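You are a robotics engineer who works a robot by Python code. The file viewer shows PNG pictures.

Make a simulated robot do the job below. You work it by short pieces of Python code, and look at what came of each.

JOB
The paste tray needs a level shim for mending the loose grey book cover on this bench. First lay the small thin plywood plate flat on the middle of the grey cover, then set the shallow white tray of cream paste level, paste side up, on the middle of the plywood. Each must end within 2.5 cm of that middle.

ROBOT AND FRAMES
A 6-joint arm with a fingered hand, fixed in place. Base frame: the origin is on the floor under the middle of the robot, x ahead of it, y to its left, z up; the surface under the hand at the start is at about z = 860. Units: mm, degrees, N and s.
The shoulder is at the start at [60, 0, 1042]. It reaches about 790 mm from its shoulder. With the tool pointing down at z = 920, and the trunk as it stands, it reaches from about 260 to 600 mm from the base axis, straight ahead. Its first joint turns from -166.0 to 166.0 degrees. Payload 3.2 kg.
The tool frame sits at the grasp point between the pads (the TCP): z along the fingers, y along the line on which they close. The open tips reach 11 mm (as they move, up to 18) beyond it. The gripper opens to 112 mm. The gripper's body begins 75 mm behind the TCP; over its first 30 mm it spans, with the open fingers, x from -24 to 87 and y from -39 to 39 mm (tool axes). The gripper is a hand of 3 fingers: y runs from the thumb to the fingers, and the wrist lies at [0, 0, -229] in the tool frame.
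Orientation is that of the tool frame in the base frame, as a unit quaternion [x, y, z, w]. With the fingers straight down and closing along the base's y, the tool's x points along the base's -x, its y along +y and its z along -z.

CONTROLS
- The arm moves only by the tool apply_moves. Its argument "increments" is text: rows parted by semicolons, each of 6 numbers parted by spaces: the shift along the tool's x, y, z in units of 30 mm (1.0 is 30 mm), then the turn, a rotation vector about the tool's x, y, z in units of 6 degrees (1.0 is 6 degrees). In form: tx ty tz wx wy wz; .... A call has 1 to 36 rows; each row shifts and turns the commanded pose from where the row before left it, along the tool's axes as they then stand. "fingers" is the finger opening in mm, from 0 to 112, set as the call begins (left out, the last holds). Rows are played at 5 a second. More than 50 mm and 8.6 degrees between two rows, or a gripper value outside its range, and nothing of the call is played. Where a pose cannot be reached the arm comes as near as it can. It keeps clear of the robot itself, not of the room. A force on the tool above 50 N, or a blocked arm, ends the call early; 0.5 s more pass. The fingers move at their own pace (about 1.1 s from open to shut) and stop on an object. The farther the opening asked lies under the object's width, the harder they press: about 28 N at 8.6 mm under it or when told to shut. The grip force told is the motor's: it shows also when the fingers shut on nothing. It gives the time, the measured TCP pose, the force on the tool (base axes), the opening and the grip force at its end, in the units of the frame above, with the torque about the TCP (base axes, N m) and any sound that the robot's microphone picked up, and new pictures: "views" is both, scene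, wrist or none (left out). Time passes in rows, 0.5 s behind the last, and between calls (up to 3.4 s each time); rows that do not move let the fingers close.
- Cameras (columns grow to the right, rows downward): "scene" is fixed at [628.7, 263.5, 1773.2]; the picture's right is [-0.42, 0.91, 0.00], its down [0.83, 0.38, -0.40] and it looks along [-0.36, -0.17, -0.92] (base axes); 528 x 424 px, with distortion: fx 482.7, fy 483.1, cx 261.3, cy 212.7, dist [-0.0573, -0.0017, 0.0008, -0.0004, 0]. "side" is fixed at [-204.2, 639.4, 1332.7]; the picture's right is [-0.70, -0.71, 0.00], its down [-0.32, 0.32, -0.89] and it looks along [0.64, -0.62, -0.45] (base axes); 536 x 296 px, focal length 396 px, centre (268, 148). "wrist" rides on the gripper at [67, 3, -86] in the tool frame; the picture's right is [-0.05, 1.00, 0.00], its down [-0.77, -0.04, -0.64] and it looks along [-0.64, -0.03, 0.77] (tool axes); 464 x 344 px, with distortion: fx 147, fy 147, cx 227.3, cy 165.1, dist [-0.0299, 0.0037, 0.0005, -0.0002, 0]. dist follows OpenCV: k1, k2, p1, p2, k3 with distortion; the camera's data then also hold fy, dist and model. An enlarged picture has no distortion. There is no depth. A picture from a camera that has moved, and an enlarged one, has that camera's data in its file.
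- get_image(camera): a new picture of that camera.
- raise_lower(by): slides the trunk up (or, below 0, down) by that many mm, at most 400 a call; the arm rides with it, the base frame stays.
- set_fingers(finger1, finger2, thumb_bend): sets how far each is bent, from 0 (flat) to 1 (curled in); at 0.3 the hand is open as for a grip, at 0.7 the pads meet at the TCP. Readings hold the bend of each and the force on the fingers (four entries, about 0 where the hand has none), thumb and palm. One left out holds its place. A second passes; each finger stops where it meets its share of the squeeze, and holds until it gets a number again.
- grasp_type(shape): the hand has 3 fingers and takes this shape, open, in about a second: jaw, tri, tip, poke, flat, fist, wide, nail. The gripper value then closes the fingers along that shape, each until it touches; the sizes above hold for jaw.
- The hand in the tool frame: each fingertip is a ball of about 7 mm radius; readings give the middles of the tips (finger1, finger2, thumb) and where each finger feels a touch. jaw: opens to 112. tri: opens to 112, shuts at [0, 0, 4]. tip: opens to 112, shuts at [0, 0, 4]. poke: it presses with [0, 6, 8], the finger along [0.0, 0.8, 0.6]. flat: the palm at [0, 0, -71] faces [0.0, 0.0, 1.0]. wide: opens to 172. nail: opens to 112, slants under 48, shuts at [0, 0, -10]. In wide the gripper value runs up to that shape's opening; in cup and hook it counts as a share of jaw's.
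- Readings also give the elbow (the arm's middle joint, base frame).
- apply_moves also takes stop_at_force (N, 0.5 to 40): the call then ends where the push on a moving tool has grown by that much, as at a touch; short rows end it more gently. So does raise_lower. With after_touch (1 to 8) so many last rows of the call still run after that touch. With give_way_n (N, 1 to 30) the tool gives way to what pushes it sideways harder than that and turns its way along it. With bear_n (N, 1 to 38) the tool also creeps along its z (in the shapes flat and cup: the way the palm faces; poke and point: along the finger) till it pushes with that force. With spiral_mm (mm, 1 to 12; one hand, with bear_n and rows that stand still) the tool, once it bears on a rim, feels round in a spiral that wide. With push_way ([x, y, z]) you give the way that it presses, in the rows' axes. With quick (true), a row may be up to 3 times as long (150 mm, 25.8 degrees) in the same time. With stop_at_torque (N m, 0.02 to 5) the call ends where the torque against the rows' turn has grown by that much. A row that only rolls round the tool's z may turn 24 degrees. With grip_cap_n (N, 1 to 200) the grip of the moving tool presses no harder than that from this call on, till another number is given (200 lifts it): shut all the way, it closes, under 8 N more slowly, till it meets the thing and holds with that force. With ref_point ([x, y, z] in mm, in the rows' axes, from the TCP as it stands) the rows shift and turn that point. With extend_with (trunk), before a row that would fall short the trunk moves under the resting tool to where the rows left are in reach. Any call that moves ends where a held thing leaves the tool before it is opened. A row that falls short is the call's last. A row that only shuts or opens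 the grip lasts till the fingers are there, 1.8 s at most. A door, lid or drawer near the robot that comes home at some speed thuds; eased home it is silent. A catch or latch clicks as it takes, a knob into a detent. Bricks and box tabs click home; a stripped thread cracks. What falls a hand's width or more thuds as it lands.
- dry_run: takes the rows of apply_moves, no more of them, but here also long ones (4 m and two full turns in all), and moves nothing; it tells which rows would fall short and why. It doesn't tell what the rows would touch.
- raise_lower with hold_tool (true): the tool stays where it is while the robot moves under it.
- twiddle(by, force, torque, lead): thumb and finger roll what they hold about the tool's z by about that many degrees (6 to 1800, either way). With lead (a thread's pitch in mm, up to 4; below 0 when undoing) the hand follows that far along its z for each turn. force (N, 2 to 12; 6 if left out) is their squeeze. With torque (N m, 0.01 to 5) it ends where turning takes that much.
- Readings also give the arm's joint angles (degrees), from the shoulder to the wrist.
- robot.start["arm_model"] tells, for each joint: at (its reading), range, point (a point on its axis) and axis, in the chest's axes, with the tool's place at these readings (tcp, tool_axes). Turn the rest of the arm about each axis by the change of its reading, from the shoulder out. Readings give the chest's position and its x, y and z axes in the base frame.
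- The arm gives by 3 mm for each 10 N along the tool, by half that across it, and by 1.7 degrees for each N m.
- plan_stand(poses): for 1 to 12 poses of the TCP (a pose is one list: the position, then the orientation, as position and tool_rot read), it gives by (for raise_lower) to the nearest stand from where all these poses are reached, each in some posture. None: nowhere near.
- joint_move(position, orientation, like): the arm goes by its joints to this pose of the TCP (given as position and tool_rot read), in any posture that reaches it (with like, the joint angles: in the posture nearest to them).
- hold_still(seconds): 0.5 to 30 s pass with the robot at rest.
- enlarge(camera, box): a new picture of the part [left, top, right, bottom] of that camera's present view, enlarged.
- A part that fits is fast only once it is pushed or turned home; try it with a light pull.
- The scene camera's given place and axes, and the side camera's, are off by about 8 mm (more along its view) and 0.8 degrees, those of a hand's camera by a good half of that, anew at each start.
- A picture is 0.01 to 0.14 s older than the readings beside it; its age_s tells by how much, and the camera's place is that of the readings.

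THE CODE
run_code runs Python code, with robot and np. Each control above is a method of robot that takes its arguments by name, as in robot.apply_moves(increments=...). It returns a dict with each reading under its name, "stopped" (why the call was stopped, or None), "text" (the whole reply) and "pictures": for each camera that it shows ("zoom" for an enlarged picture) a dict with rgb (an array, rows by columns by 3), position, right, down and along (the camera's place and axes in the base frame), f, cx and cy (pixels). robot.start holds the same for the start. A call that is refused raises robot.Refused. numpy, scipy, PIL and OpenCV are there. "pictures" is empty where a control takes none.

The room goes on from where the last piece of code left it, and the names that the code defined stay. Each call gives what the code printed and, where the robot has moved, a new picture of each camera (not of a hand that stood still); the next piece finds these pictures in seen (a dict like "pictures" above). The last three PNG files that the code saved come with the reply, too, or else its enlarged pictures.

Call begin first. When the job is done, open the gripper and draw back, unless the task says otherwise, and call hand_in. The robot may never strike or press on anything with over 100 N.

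Request:
begin()

```text
The code runs in /workdir/runs/start0.
time: 0.0
position: [311.4, 71.3, 1099.9]
tool_rot: [0.0, 1.0, 0.0, 0.0]
wrist_force: [-0.4, -1.0, -0.5]
wrist_torque: [0.02, -0.03, 0.01]
opening: 112.2
grasp_force: 0.1
shape: jaw
bend: [0.3, 0.3, 0.3]
finger forces: [0.1, 0.0, 0.0, 0.0, 0.0, 0.0]
fingertips: [[9.6, 61.4, 5.4], [-10.2, 61.9, 4.5], [0.9, -63.1, 3.6]]
joint angles: [-15.8, -6.8, 0.0, 106.8, -29.0, 95.9, -103.2]
elbow: [54.8, -1.5, 1338.5]
trunk travel left (down, up): [-525.0, 65.0]
chest position: [0.1, -0.5, 1042.7]
chest axes: [[1.0, 0.0002, 0.0001], [-0.0002, 1.0, -0.0001], [-0.0001, 0.0001, 1.0]]
at 0 s; pictures: scene, wrist, side
```

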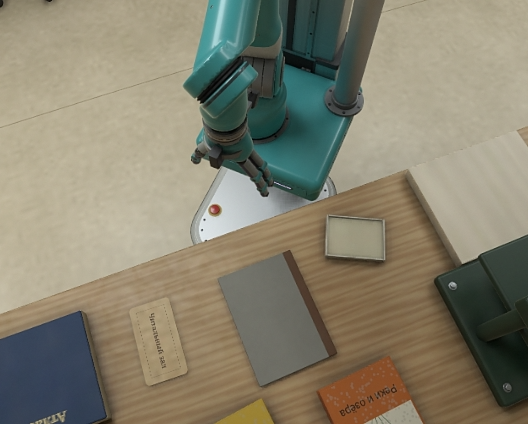

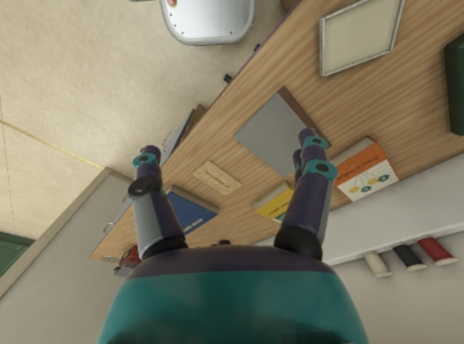

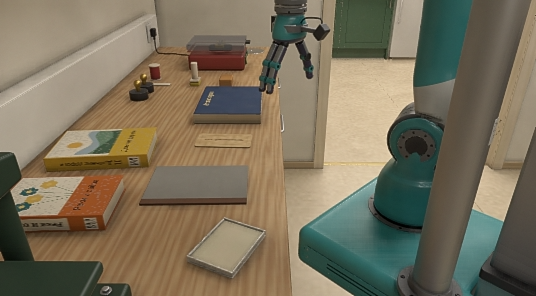

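```python
import numpy as np, cv2
from PIL import Image
print(robot.start.keys())
for k,v in robot.start.items():
    if k not in('pictures','text'): print(k,v)
for c,p in robot.start['pictures'].items():
    print(c,{k:v for k,v in p.items() if k!='rgb'})
z1=robot.enlarge(camera='scene',box=[110,280,210,400])
z2=robot.enlarge(camera='scene',box=[305,195,405,280])
z3=robot.enlarge(camera='scene',box=[200,235,355,400])
for z in (z1,z2,z3): print({k:v for k,v in z['pictures']['zoom'].items() if k!='rgb'}, z['pictures']['zoom']['rgb'].shape)
```

```text
dict_keys(['stopped', 'text', 'time', 'position', 'tool_rot', 'wrist_force', 'wrist_torque', 'opening', 'grasp_force', 'shape', 'bend', 'finger forces', 'fingertips', 'joint angles', 'elbow', 'trunk travel left (down, up)', 'chest position', 'chest axes', 'pictures', 'arm_model'])
stopped None
time 0.0
position [311.4, 71.3, 1099.9]
tool_rot [0.0, 1.0, 0.0, 0.0]
wrist_force [-0.4, -1.0, -0.5]
wrist_torque [0.02, -0.03, 0.01]
opening 112.2
grasp_force 0.1
shape jaw
bend [0.3, 0.3, 0.3]
finger forces [0.1, 0.0, 0.0, 0.0, 0.0, 0.0]
fingertips [[9.6, 61.4, 5.4], [-10.2, 61.9, 4.5], [0.9, -63.1, 3.6]]
joint angles [-15.8, -6.8, 0.0, 106.8, -29.0, 95.9, -103.2]
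elbow [54.8, -1.5, 1338.5]
trunk travel left (down, up) [-525.0, 65.0]
chest position [0.1, -0.5, 1042.7]
chest axes [[1.0, 0.0002, 0.0001], [-0.0002, 1.0, -0.0001], [-0.0001, 0.0001, 1.0]]
arm_model {'at': [-15.8, -6.84, 0.0, 106.78, -29.0, 95.92, -103.21], 'range': [[-164.0, 164.0], [-84.0, 118.0], [0.0, 0.0], [2.0, 147.0], [-164.0, 164.0], [-164.0, 164.0], [-172.0, 172.0]], 'point': [[60.0, -0.1, -152.2], [60.1, -0.1, 0.1], [49.9, -3.0, 88.2], [58.6, -0.5, 297.8], [143.4, 23.5, 316.7], [311.8, 71.1, 286.0], [311.8, 71.2, 216.0]], 'axis': [[-0.0001, 0.0001, -1.0], [-0.2723, 0.9622, 0.0001], [0.0, 0.0, 0.0], [-0.2723, 0.9622, 0.0001], [0.9477, 0.2683, -0.1727], [0.198, 0.8432, -0.4998], [0.0001, 0.0004, -1.0]], 'slides': [False, False, False, False, False, False, False], 'tcp': [311.8, 71.2, 57.3], 'tool_axes': [[-1.0, 0.0001, -0.0001], [0.0001, 1.0, 0.0004], [0.0001, 0.0004, -1.0]]}
scene {'position': array([ 628.7,  263.5, 1773.2]), 'right': array([-0.418 ,  0.9084,  0.    ]), 'down': array([ 0.8319,  0.3828, -0.4017]), 'along': array([-0.3649, -0.1679, -0.9158]), 'f': 482.7, 'cx': 261.3, 'cy': 212.7, 'fy': 483.1, 'dist': array([-0.0573, -0.0017,  0.0008, -0.0004,  0.    ]), 'model': 'radial', 'age_s': 0.113}
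wrist {'position': array([ 245.4,   75.8, 1186.3]), 'right': array([0.048 , 0.9988, 0.001 ]), 'down': array([ 0.7716, -0.0377,  0.6351]), 'along': array([ 0.6344, -0.0296, -0.7725]), 'f': 147.0, 'cx': 227.3, 'cy': 165.1, 'fy': 147.0, 'dist': array([-0.0299,  0.0037,  0.0005, -0.0002,  0.    ]), 'model': 'radial', 'age_s': 0.04}
side {'position': array([-204.2,  639.4, 1332.7]), 'right': array([-0.6996, -0.7146,  0.    ]), 'down': array([-0.3218,  0.315 , -0.8929]), 'along': array([ 0.638 , -0.6246, -0.4503]), 'f': 395.6, 'cx': 268.0, 'cy': 148.0, 'age_s': 0.1}
{'position': array([ 628.7,  263.5, 1773.2]), 'right': array([-0.418 ,  0.9084,  0.    ]), 'down': array([ 0.8319,  0.3828, -0.4017]), 'along': array([-0.3649, -0.1679, -0.9158]), 'f': 1676.6, 'cx': 619.4, 'cy': -234.1, 'age_s': 0.113} (425, 528, 3)
{'position': array([ 628.7,  263.5, 1773.2]), 'right': array([-0.418 ,  0.9084,  0.    ]), 'down': array([ 0.8319,  0.3828, -0.4017]), 'along': array([-0.3649, -0.1679, -0.9158]), 'f': 2401.8, 'cx': -204.7, 'cy': 88.4, 'age_s': 0.113} (425, 528, 3)
{'position': array([ 628.7,  263.5, 1773.2]), 'right': array([-0.418 ,  0.9084,  0.    ]), 'down': array([ 0.8319,  0.3828, -0.4017]), 'along': array([-0.3649, -0.1679, -0.9158]), 'f': 1229.5, 'cx': 222.0, 'cy': -56.8, 'age_s': 0.113} (425, 528, 3)
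at 0 s; pictures: 002_zoom.png, 003_zoom.png, 004_zoom.png
```

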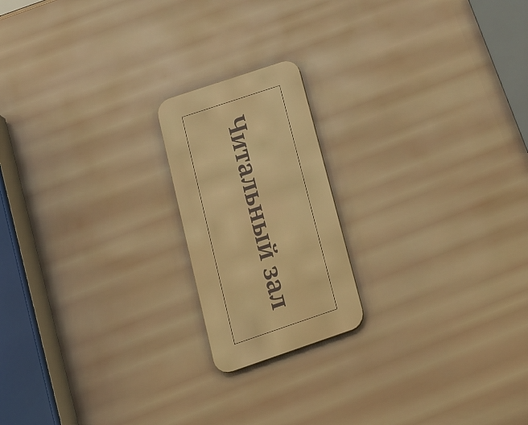

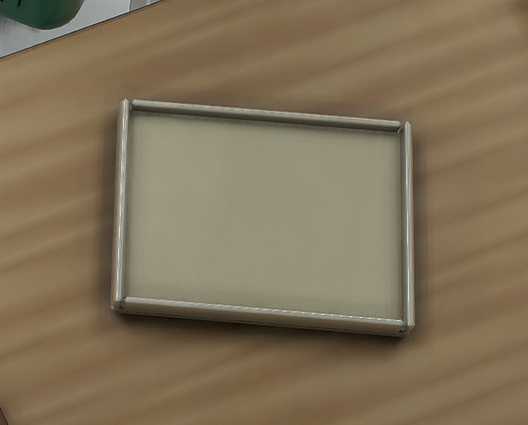

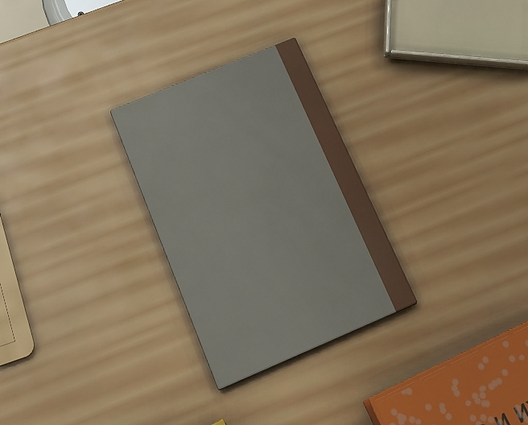

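```python
s1=robot.enlarge(camera='side',box=[180,118,270,163])
s2=robot.enlarge(camera='side',box=[175,210,285,285])
s3=robot.enlarge(camera='side',box=[125,150,265,220])
Z={}
for n,z in dict(z1=z1,z2=z2,z3=z3,s1=s1,s2=s2,s3=s3).items():
    Z[n]=z['pictures']['zoom']
    print(n,{k:v for k,v in Z[n].items() if k in('f','cx','cy')}, Z[n]['rgb'].shape)
```

```text
z1 {'f': 1676.6, 'cx': 619.4, 'cy': -234.1} (425, 528, 3)
z2 {'f': 2401.8, 'cx': -204.7, 'cy': 88.4} (425, 528, 3)
z3 {'f': 1229.5, 'cx': 222.0, 'cy': -56.8} (425, 528, 3)
s1 {'f': 2355.9, 'cx': 524.1, 'cy': 192.7} (296, 536, 3)
s2 {'f': 1561.3, 'cx': 418.0, 'cy': -244.7} (296, 536, 3)
s3 {'f': 1514.5, 'cx': 547.5, 'cy': 6.3} (296, 536, 3)
at 0 s; pictures: 005_zoom.png, 006_zoom.png, 007_zoom.png
```

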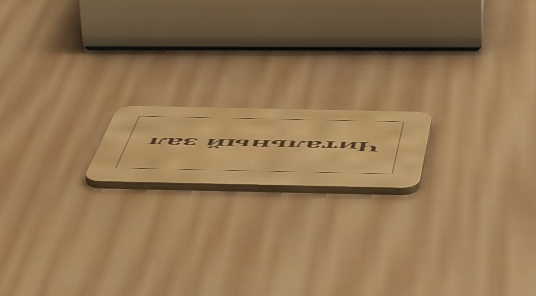

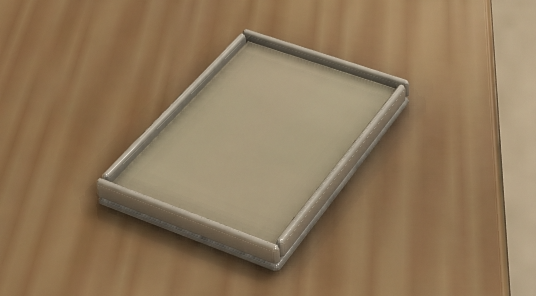

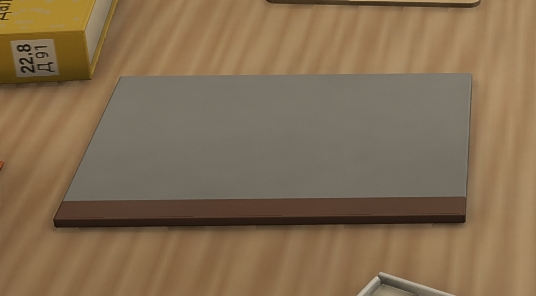

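```python
from scipy.spatial.transform import Rotation as Rot
np.set_printoptions(precision=1,suppress=True)
def ray(p,u,v):
    fy=p.get('fy',p['f'])
    if 'dist' in p and p['dist'] is not None:
        K=np.array([[p['f'],0,p['cx']],[0,fy,p['cy']],[0,0,1]])
        x,y=cv2.undistortPoints(np.array([[[u,v]]],float),K,np.array(p['dist'],float)).ravel()
    else:
        x,y=(u-p['cx'])/p['f'],(v-p['cy'])/fy
    d=np.array(p['along'])+x*np.array(p['right'])+y*np.array(p['down'])
    return np.array(p['position'],float),d/np.linalg.norm(d)
def onz(p,u,v,z):
    o,d=ray(p,u,v); return o+d*(z-o[2])/d[2]
def tri(*obs):
    A=np.zeros((3,3));b=np.zeros(3);R=[]
    for p,u,v in obs:
        o,d=ray(p,u,v);M=np.eye(3)-np.outer(d,d);A+=M;b+=M@o;R.append((o,M))
    x=np.linalg.solve(A,b)
    return x,[float(np.linalg.norm(M@(x-o))) for o,M in R]
def proj(p,X):
    d=np.array(X,float)-p['position']
    x,y=d@p['right']/(d@p['along']),d@p['down']/(d@p['along'])
    if 'dist' in p:
        k1,k2,p1,p2,k3=p['dist'];r2=x*x+y*y;s=1+k1*r2+k2*r2*r2+k3*r2**3
        x,y=x*s+2*p1*x*y+p2*(r2+2*x*x),y*s+p1*(r2+2*y*y)+2*p2*x*y
    return np.array([p['cx']+p['f']*x,p['cy']+p.get('fy',p['f'])*y])
print('plate inner rect')
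for a,b in [((182,116),(404,122)),((280,85),(394,174)),((337,308),(116,168)),((235,344),(139,116))]:
    print(tri((Z['z1'],*a),(Z['s1'],*b)), onz(Z['z1'],*a,864), onz(Z['s1'],*b,864))
print('cover')
for a,b in [((111,111),(471,73)),((295,38),(466,215)),((416,302),(54,220)),((219,389),(121,76))]:
    print(tri((Z['z3'],*a),(Z['s3'],*b)), onz(Z['z3'],*a,866), onz(Z['s3'],*b,866))
print('tray')
for a,b in [((126,100),(407,82)),((408,123),(279,246)),((410,328),(100,180)),((119,302),(245,31))]:
    print(tri((Z['z2'],*a),(Z['s2'],*b)), onz(Z['z2'],*a,875), onz(Z['s2'],*b,875))
```

```text
plate inner rect
(array([555.7, -29.6, 861.7]), [3.5266800074530447, 3.5266800074528204]) [554. -32. 864.] [552. -22. 864.]
(array([518.4,  10. , 861. ]), [3.3254768704253475, 3.3254768704254065]) [517.    7.9 864. ] [514.  18. 864.]
(array([608.8,  96.2, 862.1]), [4.91707321512361, 4.917073215123728]) [606.5  92.1 864. ] [606.4 103.5 864. ]
(array([646.2,  56.7, 862.8]), [4.445211199997212, 4.445211199997246]) [644.   52.9 864. ] [644.6  63.  864. ]
cover
(array([430.2,  81.3, 861.1]), [4.031287434712275, 4.031287434712289]) [429.   78.7 866. ] [424.1  91.7 866. ]
(array([316.8, 185.8, 858.6]), [4.522344594910266, 4.522344594910382]) [316.7 182.6 866. ] [309.7 197.6 866. ]
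(array([465.5, 347.6, 860.2]), [7.695837032999956, 7.695837033000073]) [463.5 340.  866. ] [460.3 358.1 866. ]
(array([578. , 242.4, 862.8]), [6.348562931799307, 6.348562931799481]) [575.5 236.7 866. ] [574.8 251.1 866. ]
tray
(array([217.5, 227.2, 864.4]), [5.0634388568407855, 5.0634388568408815]) [219.2 223.4 875. ] [209.3 241.7 875. ]
(array([178.4, 337.1, 863.6]), [5.972659736498235, 5.972659736498223]) [180.8 331.1 875. ] [171.  350.1 875. ]
(array([261.9, 367.2, 864.1]), [6.662705548291622, 6.6627055482917195]) [263.3 360.1 875. ] [253.4 379.7 875. ]
(array([300.4, 257.4, 865.5]), [5.561698345803442, 5.561698345803346]) [300.9 252.7 875. ] [291.7 270.7 875. ]
at 0 s; pictures: none, as the robot has not moved
```

```python
P0=robot.start['pictures']
def line_int(a,b,c,d):
    a,b,c,d=map(lambda x:np.array(x,float),(a,b,c,d))
    t=np.linalg.solve(np.array([b-a,c-d]).T,c-a); return a+t[0]*(b-a)
e=[((170,97),(285,62)),((301,72),(362,312)),((353,331),(231,372)),((215,362),(159,112))]
cs=[line_int(*e[i],*e[(i+1)%4]) for i in range(4)]
pc=np.array([onz(Z['z1'],*c,863) for c in cs]);print(pc,pc.mean(0))
print([np.linalg.norm(pc[i]-pc[(i+1)%4]) for i in range(4)])
print('edge',[onz(P0['scene'],*uv,860) for uv in [(0,312),(190,247),(407,170)]])
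print('edge side',[onz(P0['side'],*uv,860) for uv in [(279,100),(285,190),(292,295)]])
Image.fromarray(P0['scene']['rgb']).resize((1584,1272),Image.LANCZOS).save('a.png')
Image.fromarray(P0['wrist']['rgb']).resize((1392,1032),Image.LANCZOS).save('b.png')
Image.fromarray(P0['side']['rgb']).resize((1608,888),Image.LANCZOS).save('c.png')
def downq(yaw):
    # yaw: heading of tool y (thumb->fingers) relative to base +y
    return (Rot.from_euler('z',yaw,degrees=True)*Rot.from_quat([0,1,0,0]))
for pos,yaw in [([582,33,865],44),([582,33,900],44),([447,214,870],44),([240,297,870],110)]:
    print(robot.plan_stand(poses=[pos+list(downq(yaw).as_quat())])['text'])
```

```text
[[499.8   9.1 863. ]
 [608.4 109.8 863. ]
 [661.3  52.8 863. ]
 [552.7 -49.1 863. ]] [580.5  30.6 863. ]
[np.float64(148.17230929727606), np.float64(77.78528837851802), np.float64(148.8961527048802), np.float64(78.63889941496828)]
edge [array([ 665.2, -274.5,  860. ]), array([392.8,  -2.5, 860. ]), array([ 41.5, 340.2, 860. ])]
edge side [array([ 704.8, -304.3,  860. ]), array([293.4, 100.1, 860. ]), array([ 83.5, 306.4, 860. ])]
by: 0.0
by: 0.0
by: 0.0
by: 0.0
at 0 s; pictures: scene, wrist, side, a.png, b.png, c.png
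```

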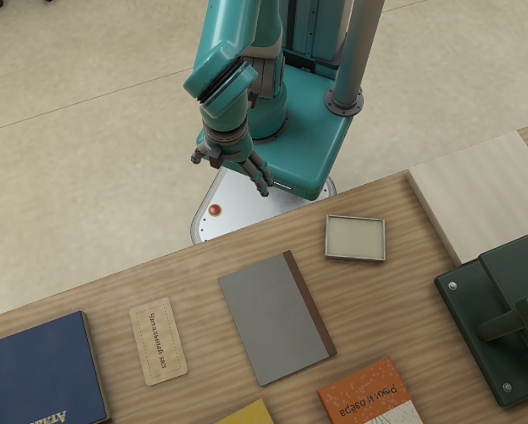

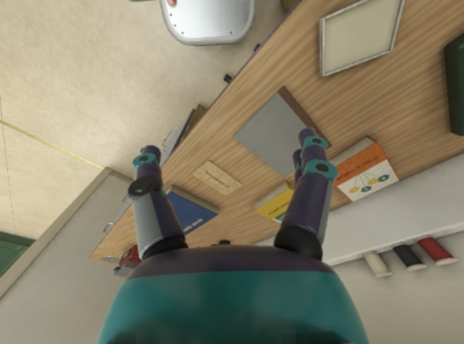

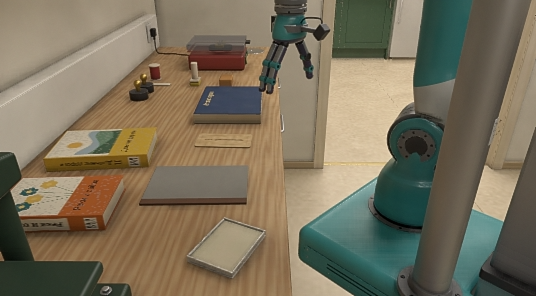

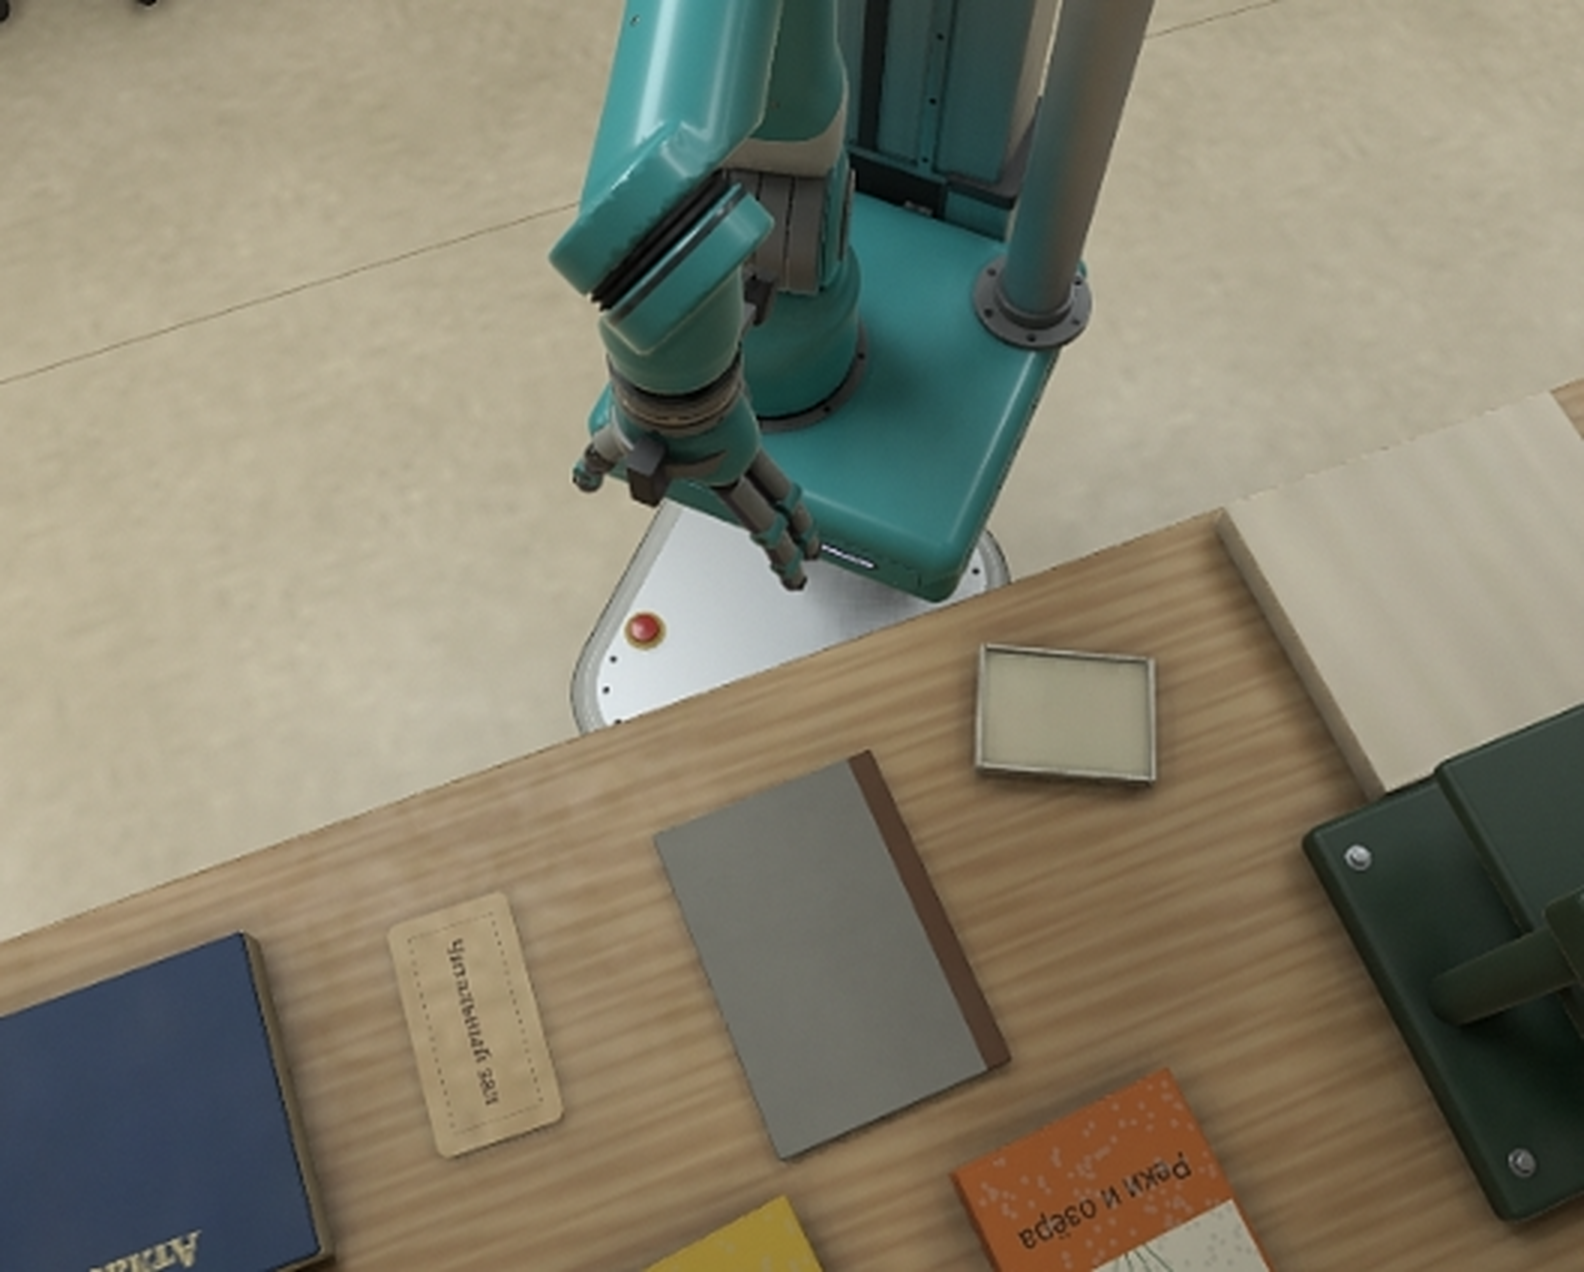

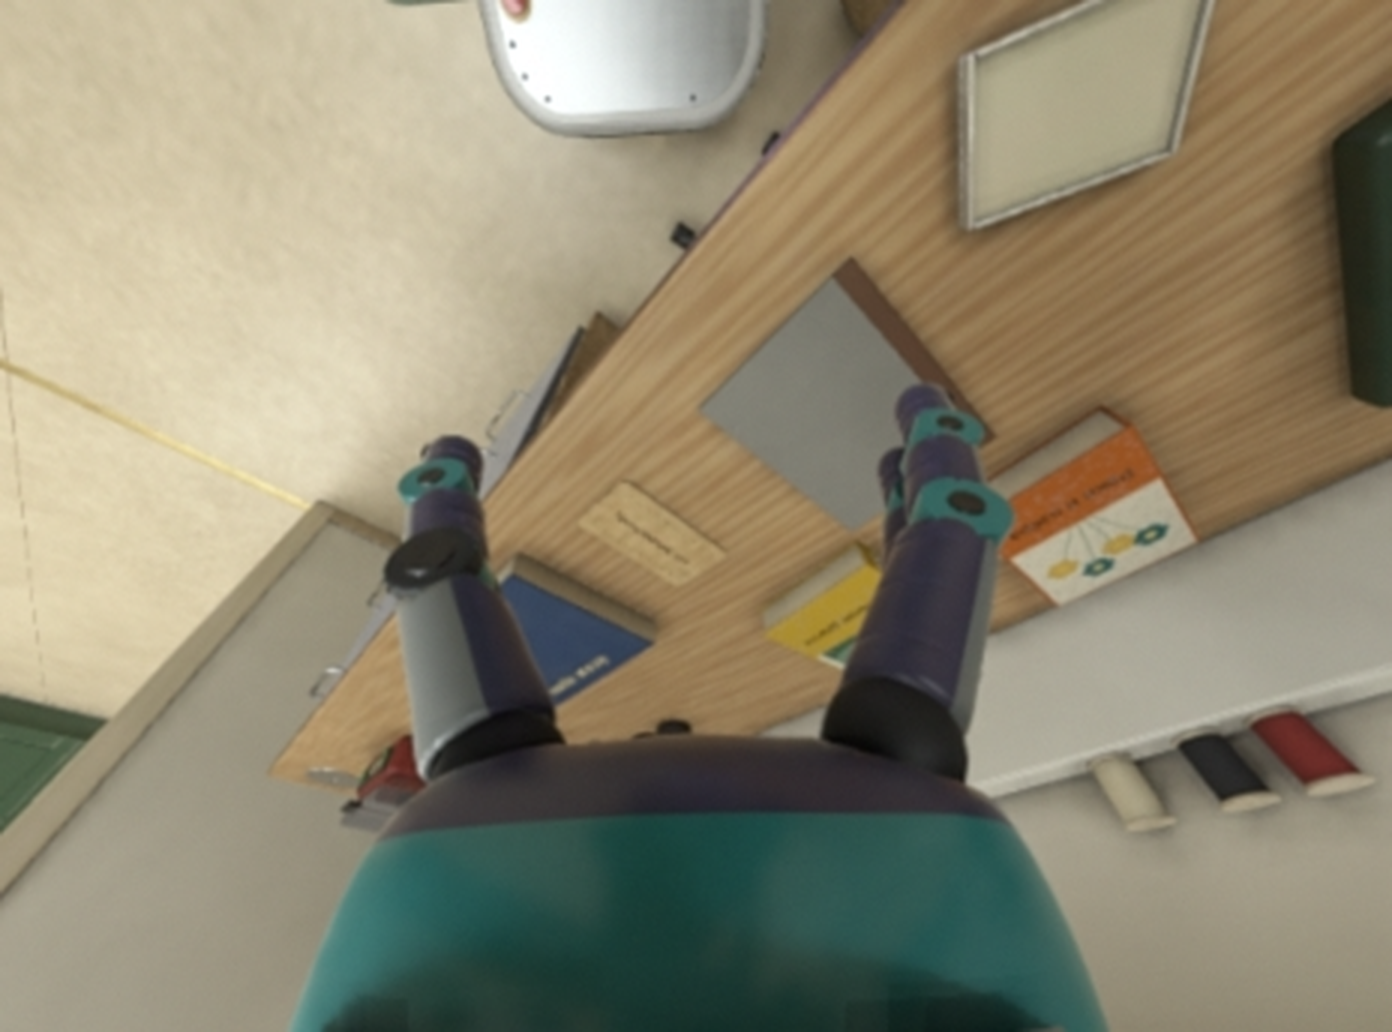

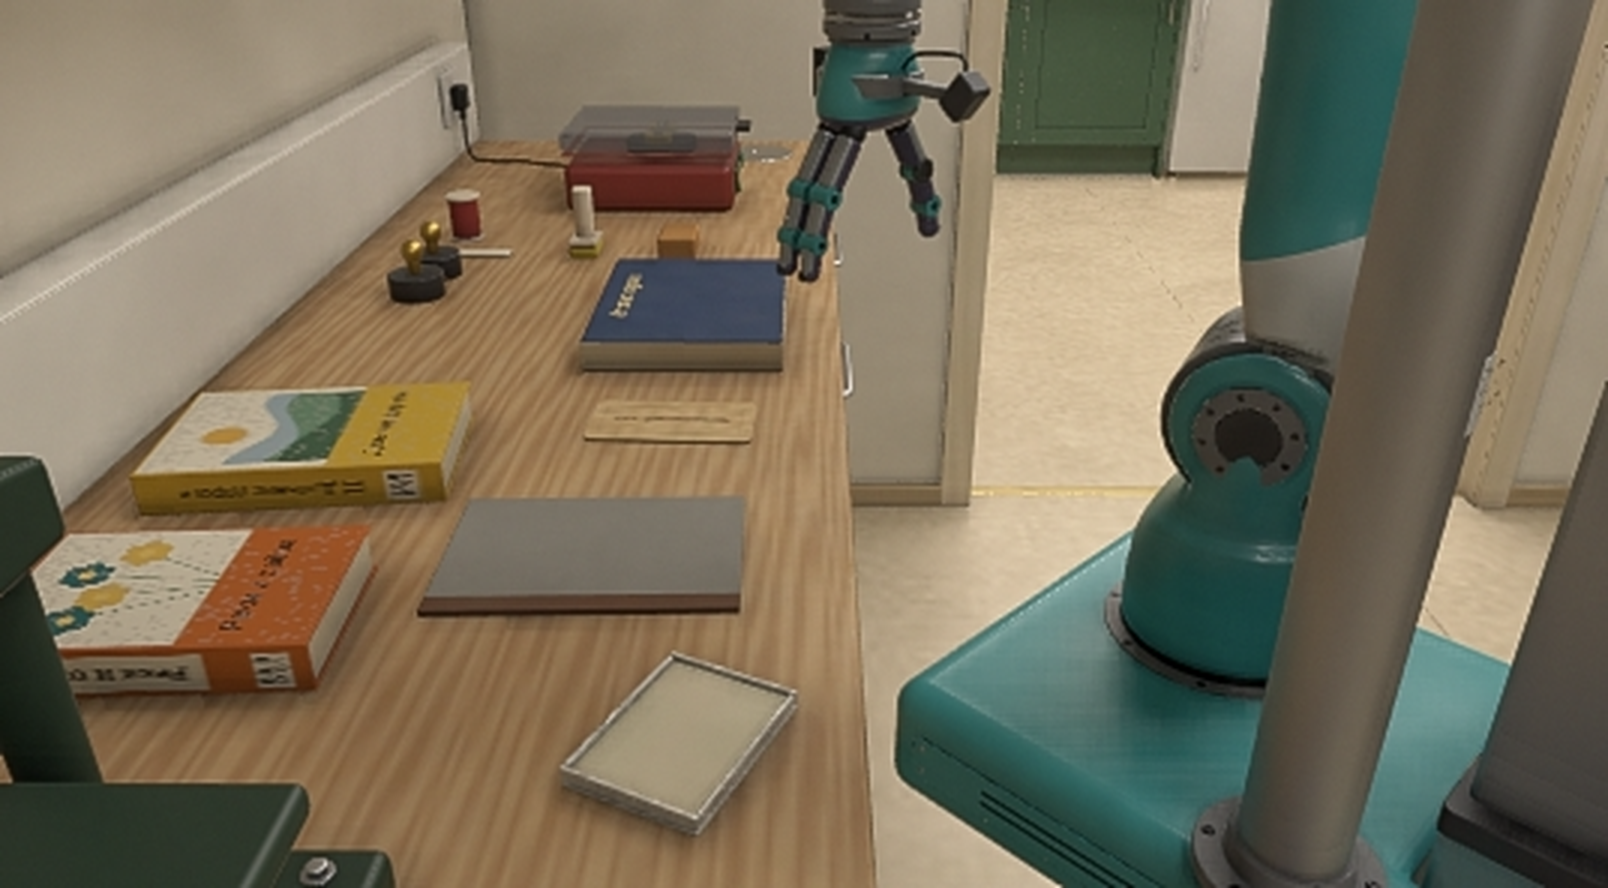

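```python
def show(r):
    print('t',r['time'],'pos',r['position'],'rot',r['tool_rot'],'F',r['wrist_force'],'T',r['wrist_torque'],'open',r['opening'],'g',r['grasp_force'],'stop',r['stopped'])
    print('   tips',r['fingertips'],'ff',r['finger forces'],'bend',r['bend'])
r=robot.grasp_type(shape='nail');print(r['text'])
ims=[]
for op in (100,88,76,60,46,30):
    r=robot.apply_moves(increments='0 0 0 0 0 0;0 0 0 0 0 0;0 0 0 0 0 0',fingers=op);show(r)
    z=robot.enlarge(camera='side',box=[250,30,330,100])['pictures']['zoom']
    ims.append(z['rgb'])
print([i.shape for i in ims])
Image.fromarray(np.vstack([np.hstack(ims[:3]),np.hstack(ims[3:])])).save('a.png')
```

```text
time: 0.9
position: [311.4, 71.2, 1099.9]
tool_rot: [0.0, 1.0, 0.0, 0.0]
wrist_force: [-0.6, 0.4, 0.0]
wrist_torque: [-0.02, -0.01, -0.03]
opening: 112.2
grasp_force: 0.1
shape: nail
bend: [0.3, 0.3, 0.3]
finger forces: [0.0, 0.1, 0.0, 0.1, 0.0, 0.0]
fingertips: [[9.6, 61.4, 5.4], [-10.2, 61.9, 4.5], [0.9, -63.1, 3.6]]
joint angles: [-15.8, -6.8, 0.0, 106.8, -29.0, 95.9, -103.2]
elbow: [54.8, -1.5, 1338.5]
trunk travel left (down, up): [-525.0, 65.0]
chest position: [0.1, -0.5, 1042.7]
chest axes: [[1.0, -0.0001, 0.0001], [0.0001, 1.0, -0.0001], [-0.0001, 0.0001, 1.0]]
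t 2.2 pos [311.4, 71.2, 1099.9] rot [0.0, 1.0, 0.0, 0.0] F [-0.3, 0.3, 0.1] T [0.0, 0.02, -0.02] open 98.1 g 0.0 stop None
   tips [[10.1, 56.4, 5.1], [-9.8, 55.8, 5.1], [-0.3, -56.9, 3.4]] ff [0.0, 0.0, 0.0, 0.0, 0.0, 0.1] bend [0.35, 0.35, 0.36]
t 3.5 pos [311.4, 71.2, 1099.9] rot [0.0, 1.0, 0.0, 0.0] F [-0.7, 0.0, 0.2] T [0.02, -0.03, 0.03] open 85.5 g 0.1 stop None
   tips [[9.8, 50.2, 5.2], [-9.8, 50.4, 4.9], [0.1, -50.9, 3.7]] ff [0.0, 0.1, 0.0, 0.0, 0.1, 0.0] bend [0.39, 0.39, 0.4]
t 4.8 pos [311.4, 71.2, 1099.9] rot [0.0, 1.0, 0.0, 0.0] F [-0.1, 0.1, -0.4] T [-0.01, -0.01, -0.02] open 73.1 g 0.1 stop None
   tips [[10.5, 43.3, 4.5], [-9.7, 43.4, 4.4], [-0.5, -45.2, 3.9]] ff [0.1, 0.0, 0.1, 0.1, 0.1, 0.0] bend [0.43, 0.43, 0.44]
t 6.5 pos [311.4, 71.2, 1099.9] rot [0.0, 1.0, 0.0, 0.0] F [0.0, -0.5, -0.8] T [-0.02, 0.0, -0.01] open 61.3 g 0.1 stop None
   tips [[10.1, 29.4, -3.4], [-10.4, 29.0, -2.9], [-0.1, -28.8, -1.2]] ff [0.0, 0.0, 0.0, 0.0, 0.0, 0.0] bend [0.56, 0.56, 0.44]
t 8.0 pos [311.4, 71.2, 1099.9] rot [0.0, 1.0, 0.0, 0.0] F [-0.4, 0.3, -0.3] T [0.03, -0.01, -0.02] open 44.4 g 0.1 stop None
   tips [[10.6, 29.3, -10.1], [-10.5, 29.6, -9.5], [0.5, -30.4, -9.4]] ff [0.0, 0.1, 0.0, 0.1, 0.1, 0.0] bend [0.57, 0.57, 0.42]
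t 9.3 pos [311.4, 71.2, 1099.9] rot [0.0, 1.0, 0.0, 0.0] F [0.3, -0.3, 0.0] T [-0.03, -0.02, 0.01] open 28.5 g 0.1 stop None
   tips [[10.4, 20.6, -10.3], [-9.6, 21.8, -9.8], [0.3, -21.8, -11.0]] ff [0.0, 0.0, 0.1, 0.0, 0.0, 0.0] bend [0.65, 0.65, 0.46]
[(296, 536, 3), (296, 536, 3), (296, 536, 3), (296, 536, 3), (296, 536, 3), (296, 536, 3)]
at 9 s; pictures: scene, wrist, side, a.png
```

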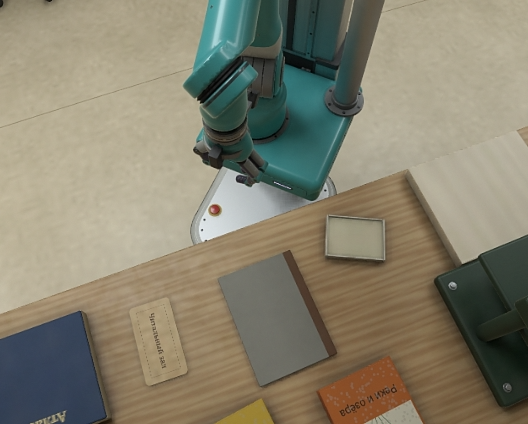

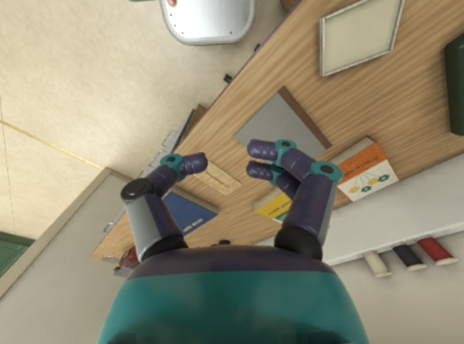

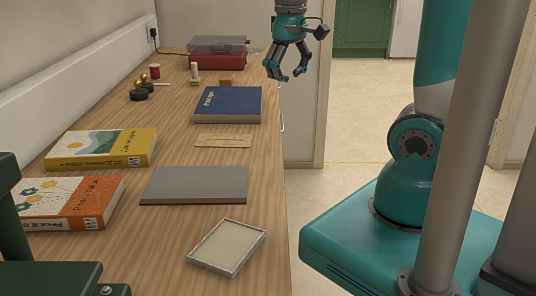

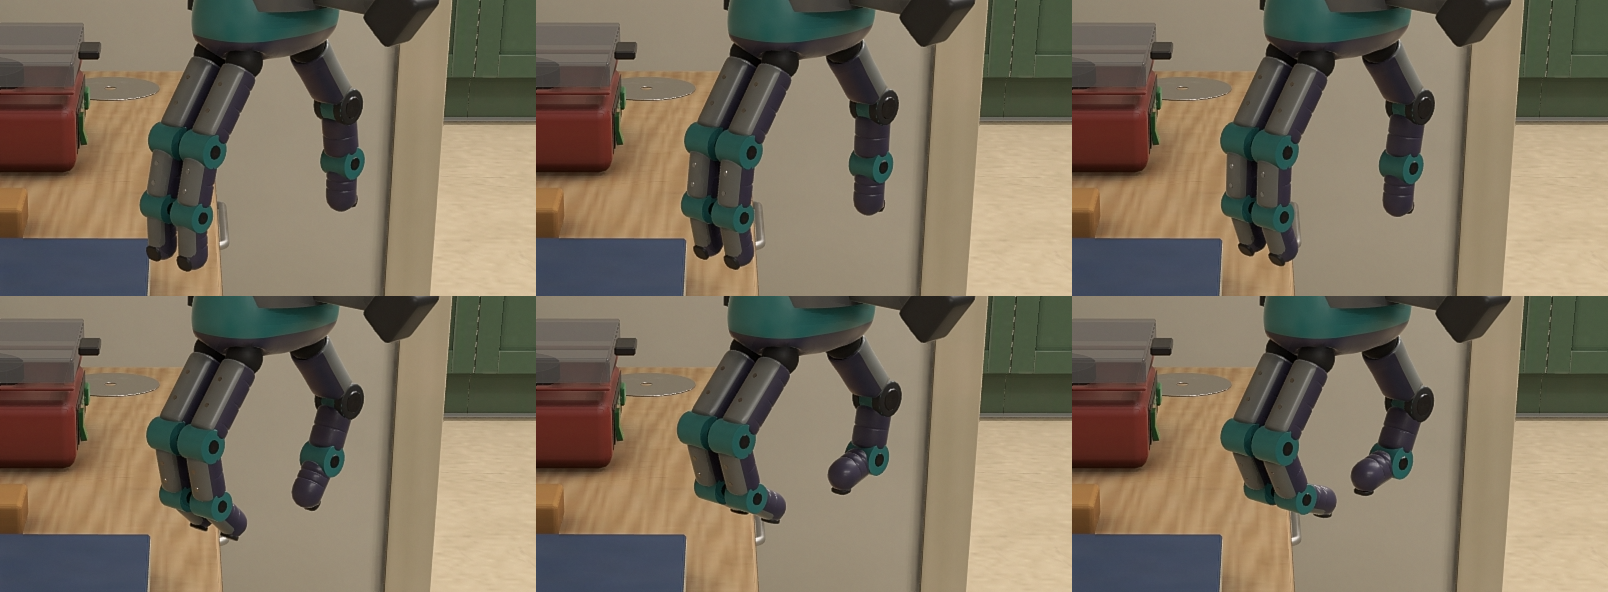

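```python
last=r
def pose(r=None):
    r=r or last
    return np.array(r['position'],float),Rot.from_quat(r['tool_rot'])
def rows_to(p1,R1,step=20,astep=5,p0=None,R0=None,tail=2):
    if p0 is None: p0,R0=pose()
    p1=np.array(p1,float)
    rv=(R0.inv()*R1).as_rotvec()
    n=int(max(1,np.ceil(np.linalg.norm(p1-p0)/step),np.ceil(np.degrees(np.linalg.norm(rv))/astep)))
    rows=[];R=R0
    for i in range(n):
        d=R.inv().apply((p1-p0)/n)/30
        w=np.degrees(rv/n)/6
        rows.append(' '.join('%.4f'%x for x in list(d)+list(w)))
        R=R*Rot.from_rotvec(rv/n)
    rows+=['0 0 0 0 0 0']*tail
    return rows
def mv(**kw):
    global last
    last=robot.apply_moves(**kw); show(last); return last
def goto(p1,R1,step=20,astep=5,tail=2,**kw):
    rows=rows_to(p1,R1,step,astep,tail=tail)
    assert len(rows)<=36,len(rows)
    return mv(increments=';'.join(rows),**kw)
def dry(p1,R1,step=20,astep=5):
    print(robot.dry_run(increments=';'.join(rows_to(p1,R1,step,astep,tail=0)))['text'])
last=robot.grasp_type(shape='jaw')
dry([580,31,940],downq(42.9))
dry([580,31,865],downq(42.9))
```

```text
every row is in reach
fingertips at the last pose, as now bent (base frame): [[531.0, 70.0, 934.0], [546.0, 83.0, 934.0], [623.0, -15.0, 935.0]]
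every row is in reach
fingertips at the last pose, as now bent (base frame): [[531.0, 69.0, 858.0], [545.0, 83.0, 858.0], [622.0, -15.0, 859.0]]
at 10 s; pictures: scene, wrist, side
```

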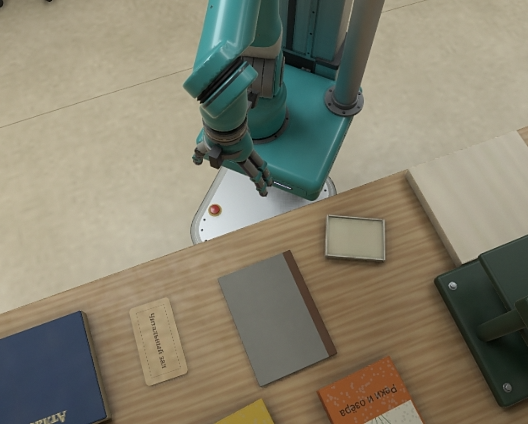

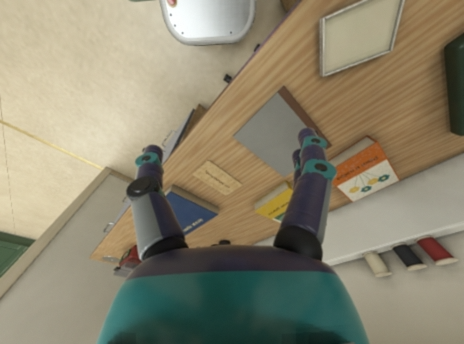

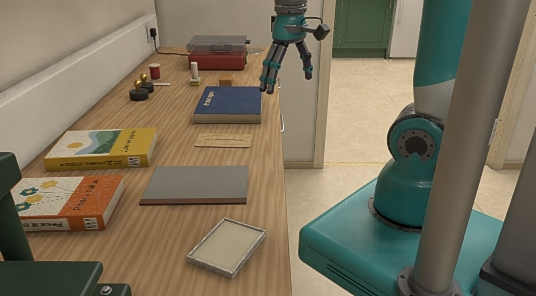

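```python
r=goto([447,214,980],downq(47),step=20,views='both')
print(r['joint angles'])
W={}
W['cover']=robot.get_image(camera='wrist')['pictures']['wrist']
def big(p,name,s=3):
    im=Image.fromarray(p['rgb']);im.resize((im.width*s,im.height*s),Image.LANCZOS).save(name)
big(W['cover'],'a.png')
```

```text
t 13.2 pos [448.8, 212.1, 979.3] rot [-0.399, 0.917, -0.001, 0.0] F [-0.1, 0.2, -0.5] T [0.0, 0.0, 0.01] open 111.9 g 0.0 stop None
   tips [[10.5, 62.6, 4.5], [-9.3, 62.8, 4.6], [-0.2, -62.5, 3.8]] ff [0.0, 0.1, 0.0, 0.0, 0.1, 0.0] bend [0.3, 0.3, 0.29]
[-28.7, 32.6, 0.0, 79.0, -23.2, 80.9, -131.4]
at 13 s; pictures: scene, wrist, side, a.png
```

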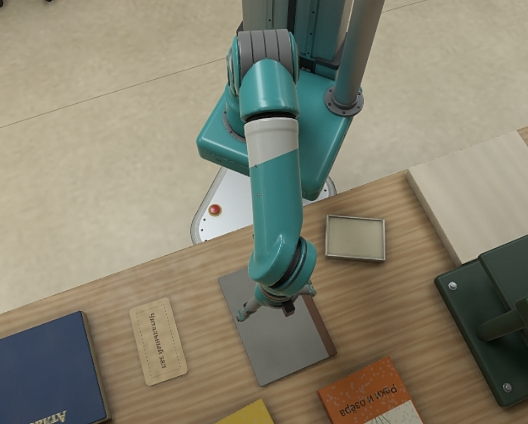

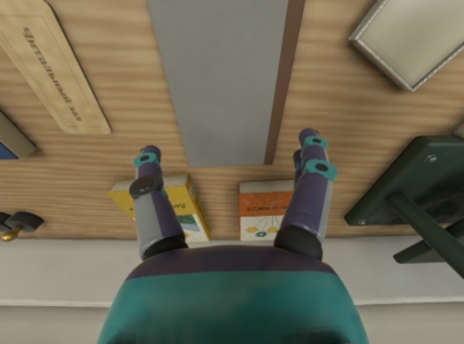

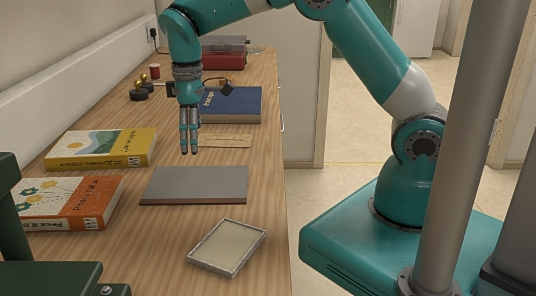

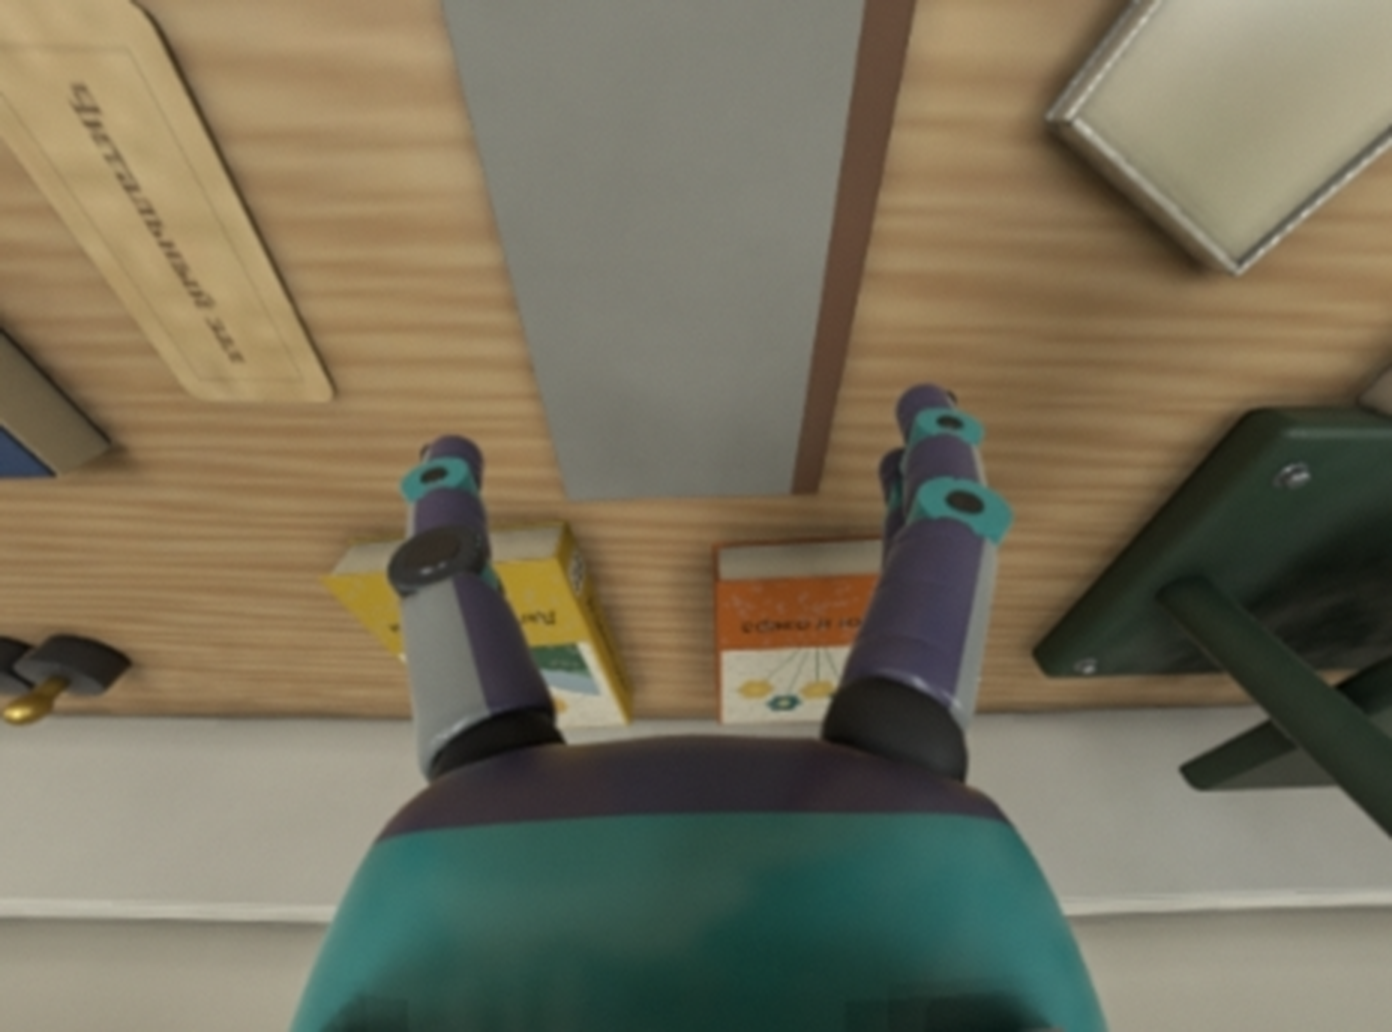

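```python
def s3(u,v,s=3): return ((u+.5)/s-.5,(v+.5)/s-.5)
for uv,z in [((568,500),865),((817,492),865),((1056,122),874),((1238,270),874)]:
    print(onz(W['cover'],*s3(*uv),z))
for uv,z in [((702,410),865),((851,259),865),((996,437),865),((968,229),874),((964,57),874),((1177,153),874)]:
    print('start',onz(P0['wrist'],*s3(*uv),z))
r=goto([580,31,930],downq(42.9),step=15)
print(r['joint angles'])
W['plate']=robot.get_image(camera='wrist')['pictures']['wrist']
big(W['plate'],'a.png')
```

```text
[569.9 234.  865. ]
[462.2 335.3 865. ]
[307.4 251.3 874. ]
[268.8 354.7 874. ]
start [419.2  83.4 865. ]
start [312.  184.1 865. ]
start [456.2 336.2 865. ]
start [295.5 251.2 874. ]
start [216.3 222.5 874. ]
start [259.8 360.3 874. ]
t 16.9 pos [577.6, 32.9, 929.7] rot [-0.365, 0.931, 0.003, -0.002] F [0.4, 0.2, -0.8] T [0.0, 0.02, 0.01] open 111.9 g 0.0 stop None
   tips [[10.5, 62.6, 4.5], [-9.3, 62.8, 4.6], [-0.2, -62.5, 3.8]] ff [0.0, 0.0, 0.1, 0.1, 0.0, 0.1] bend [0.3, 0.3, 0.29]
[-3.5, 53.7, 0.0, 50.5, -26.6, 90.8, -156.2]
at 17 s; pictures: scene, wrist, side, a.png
```

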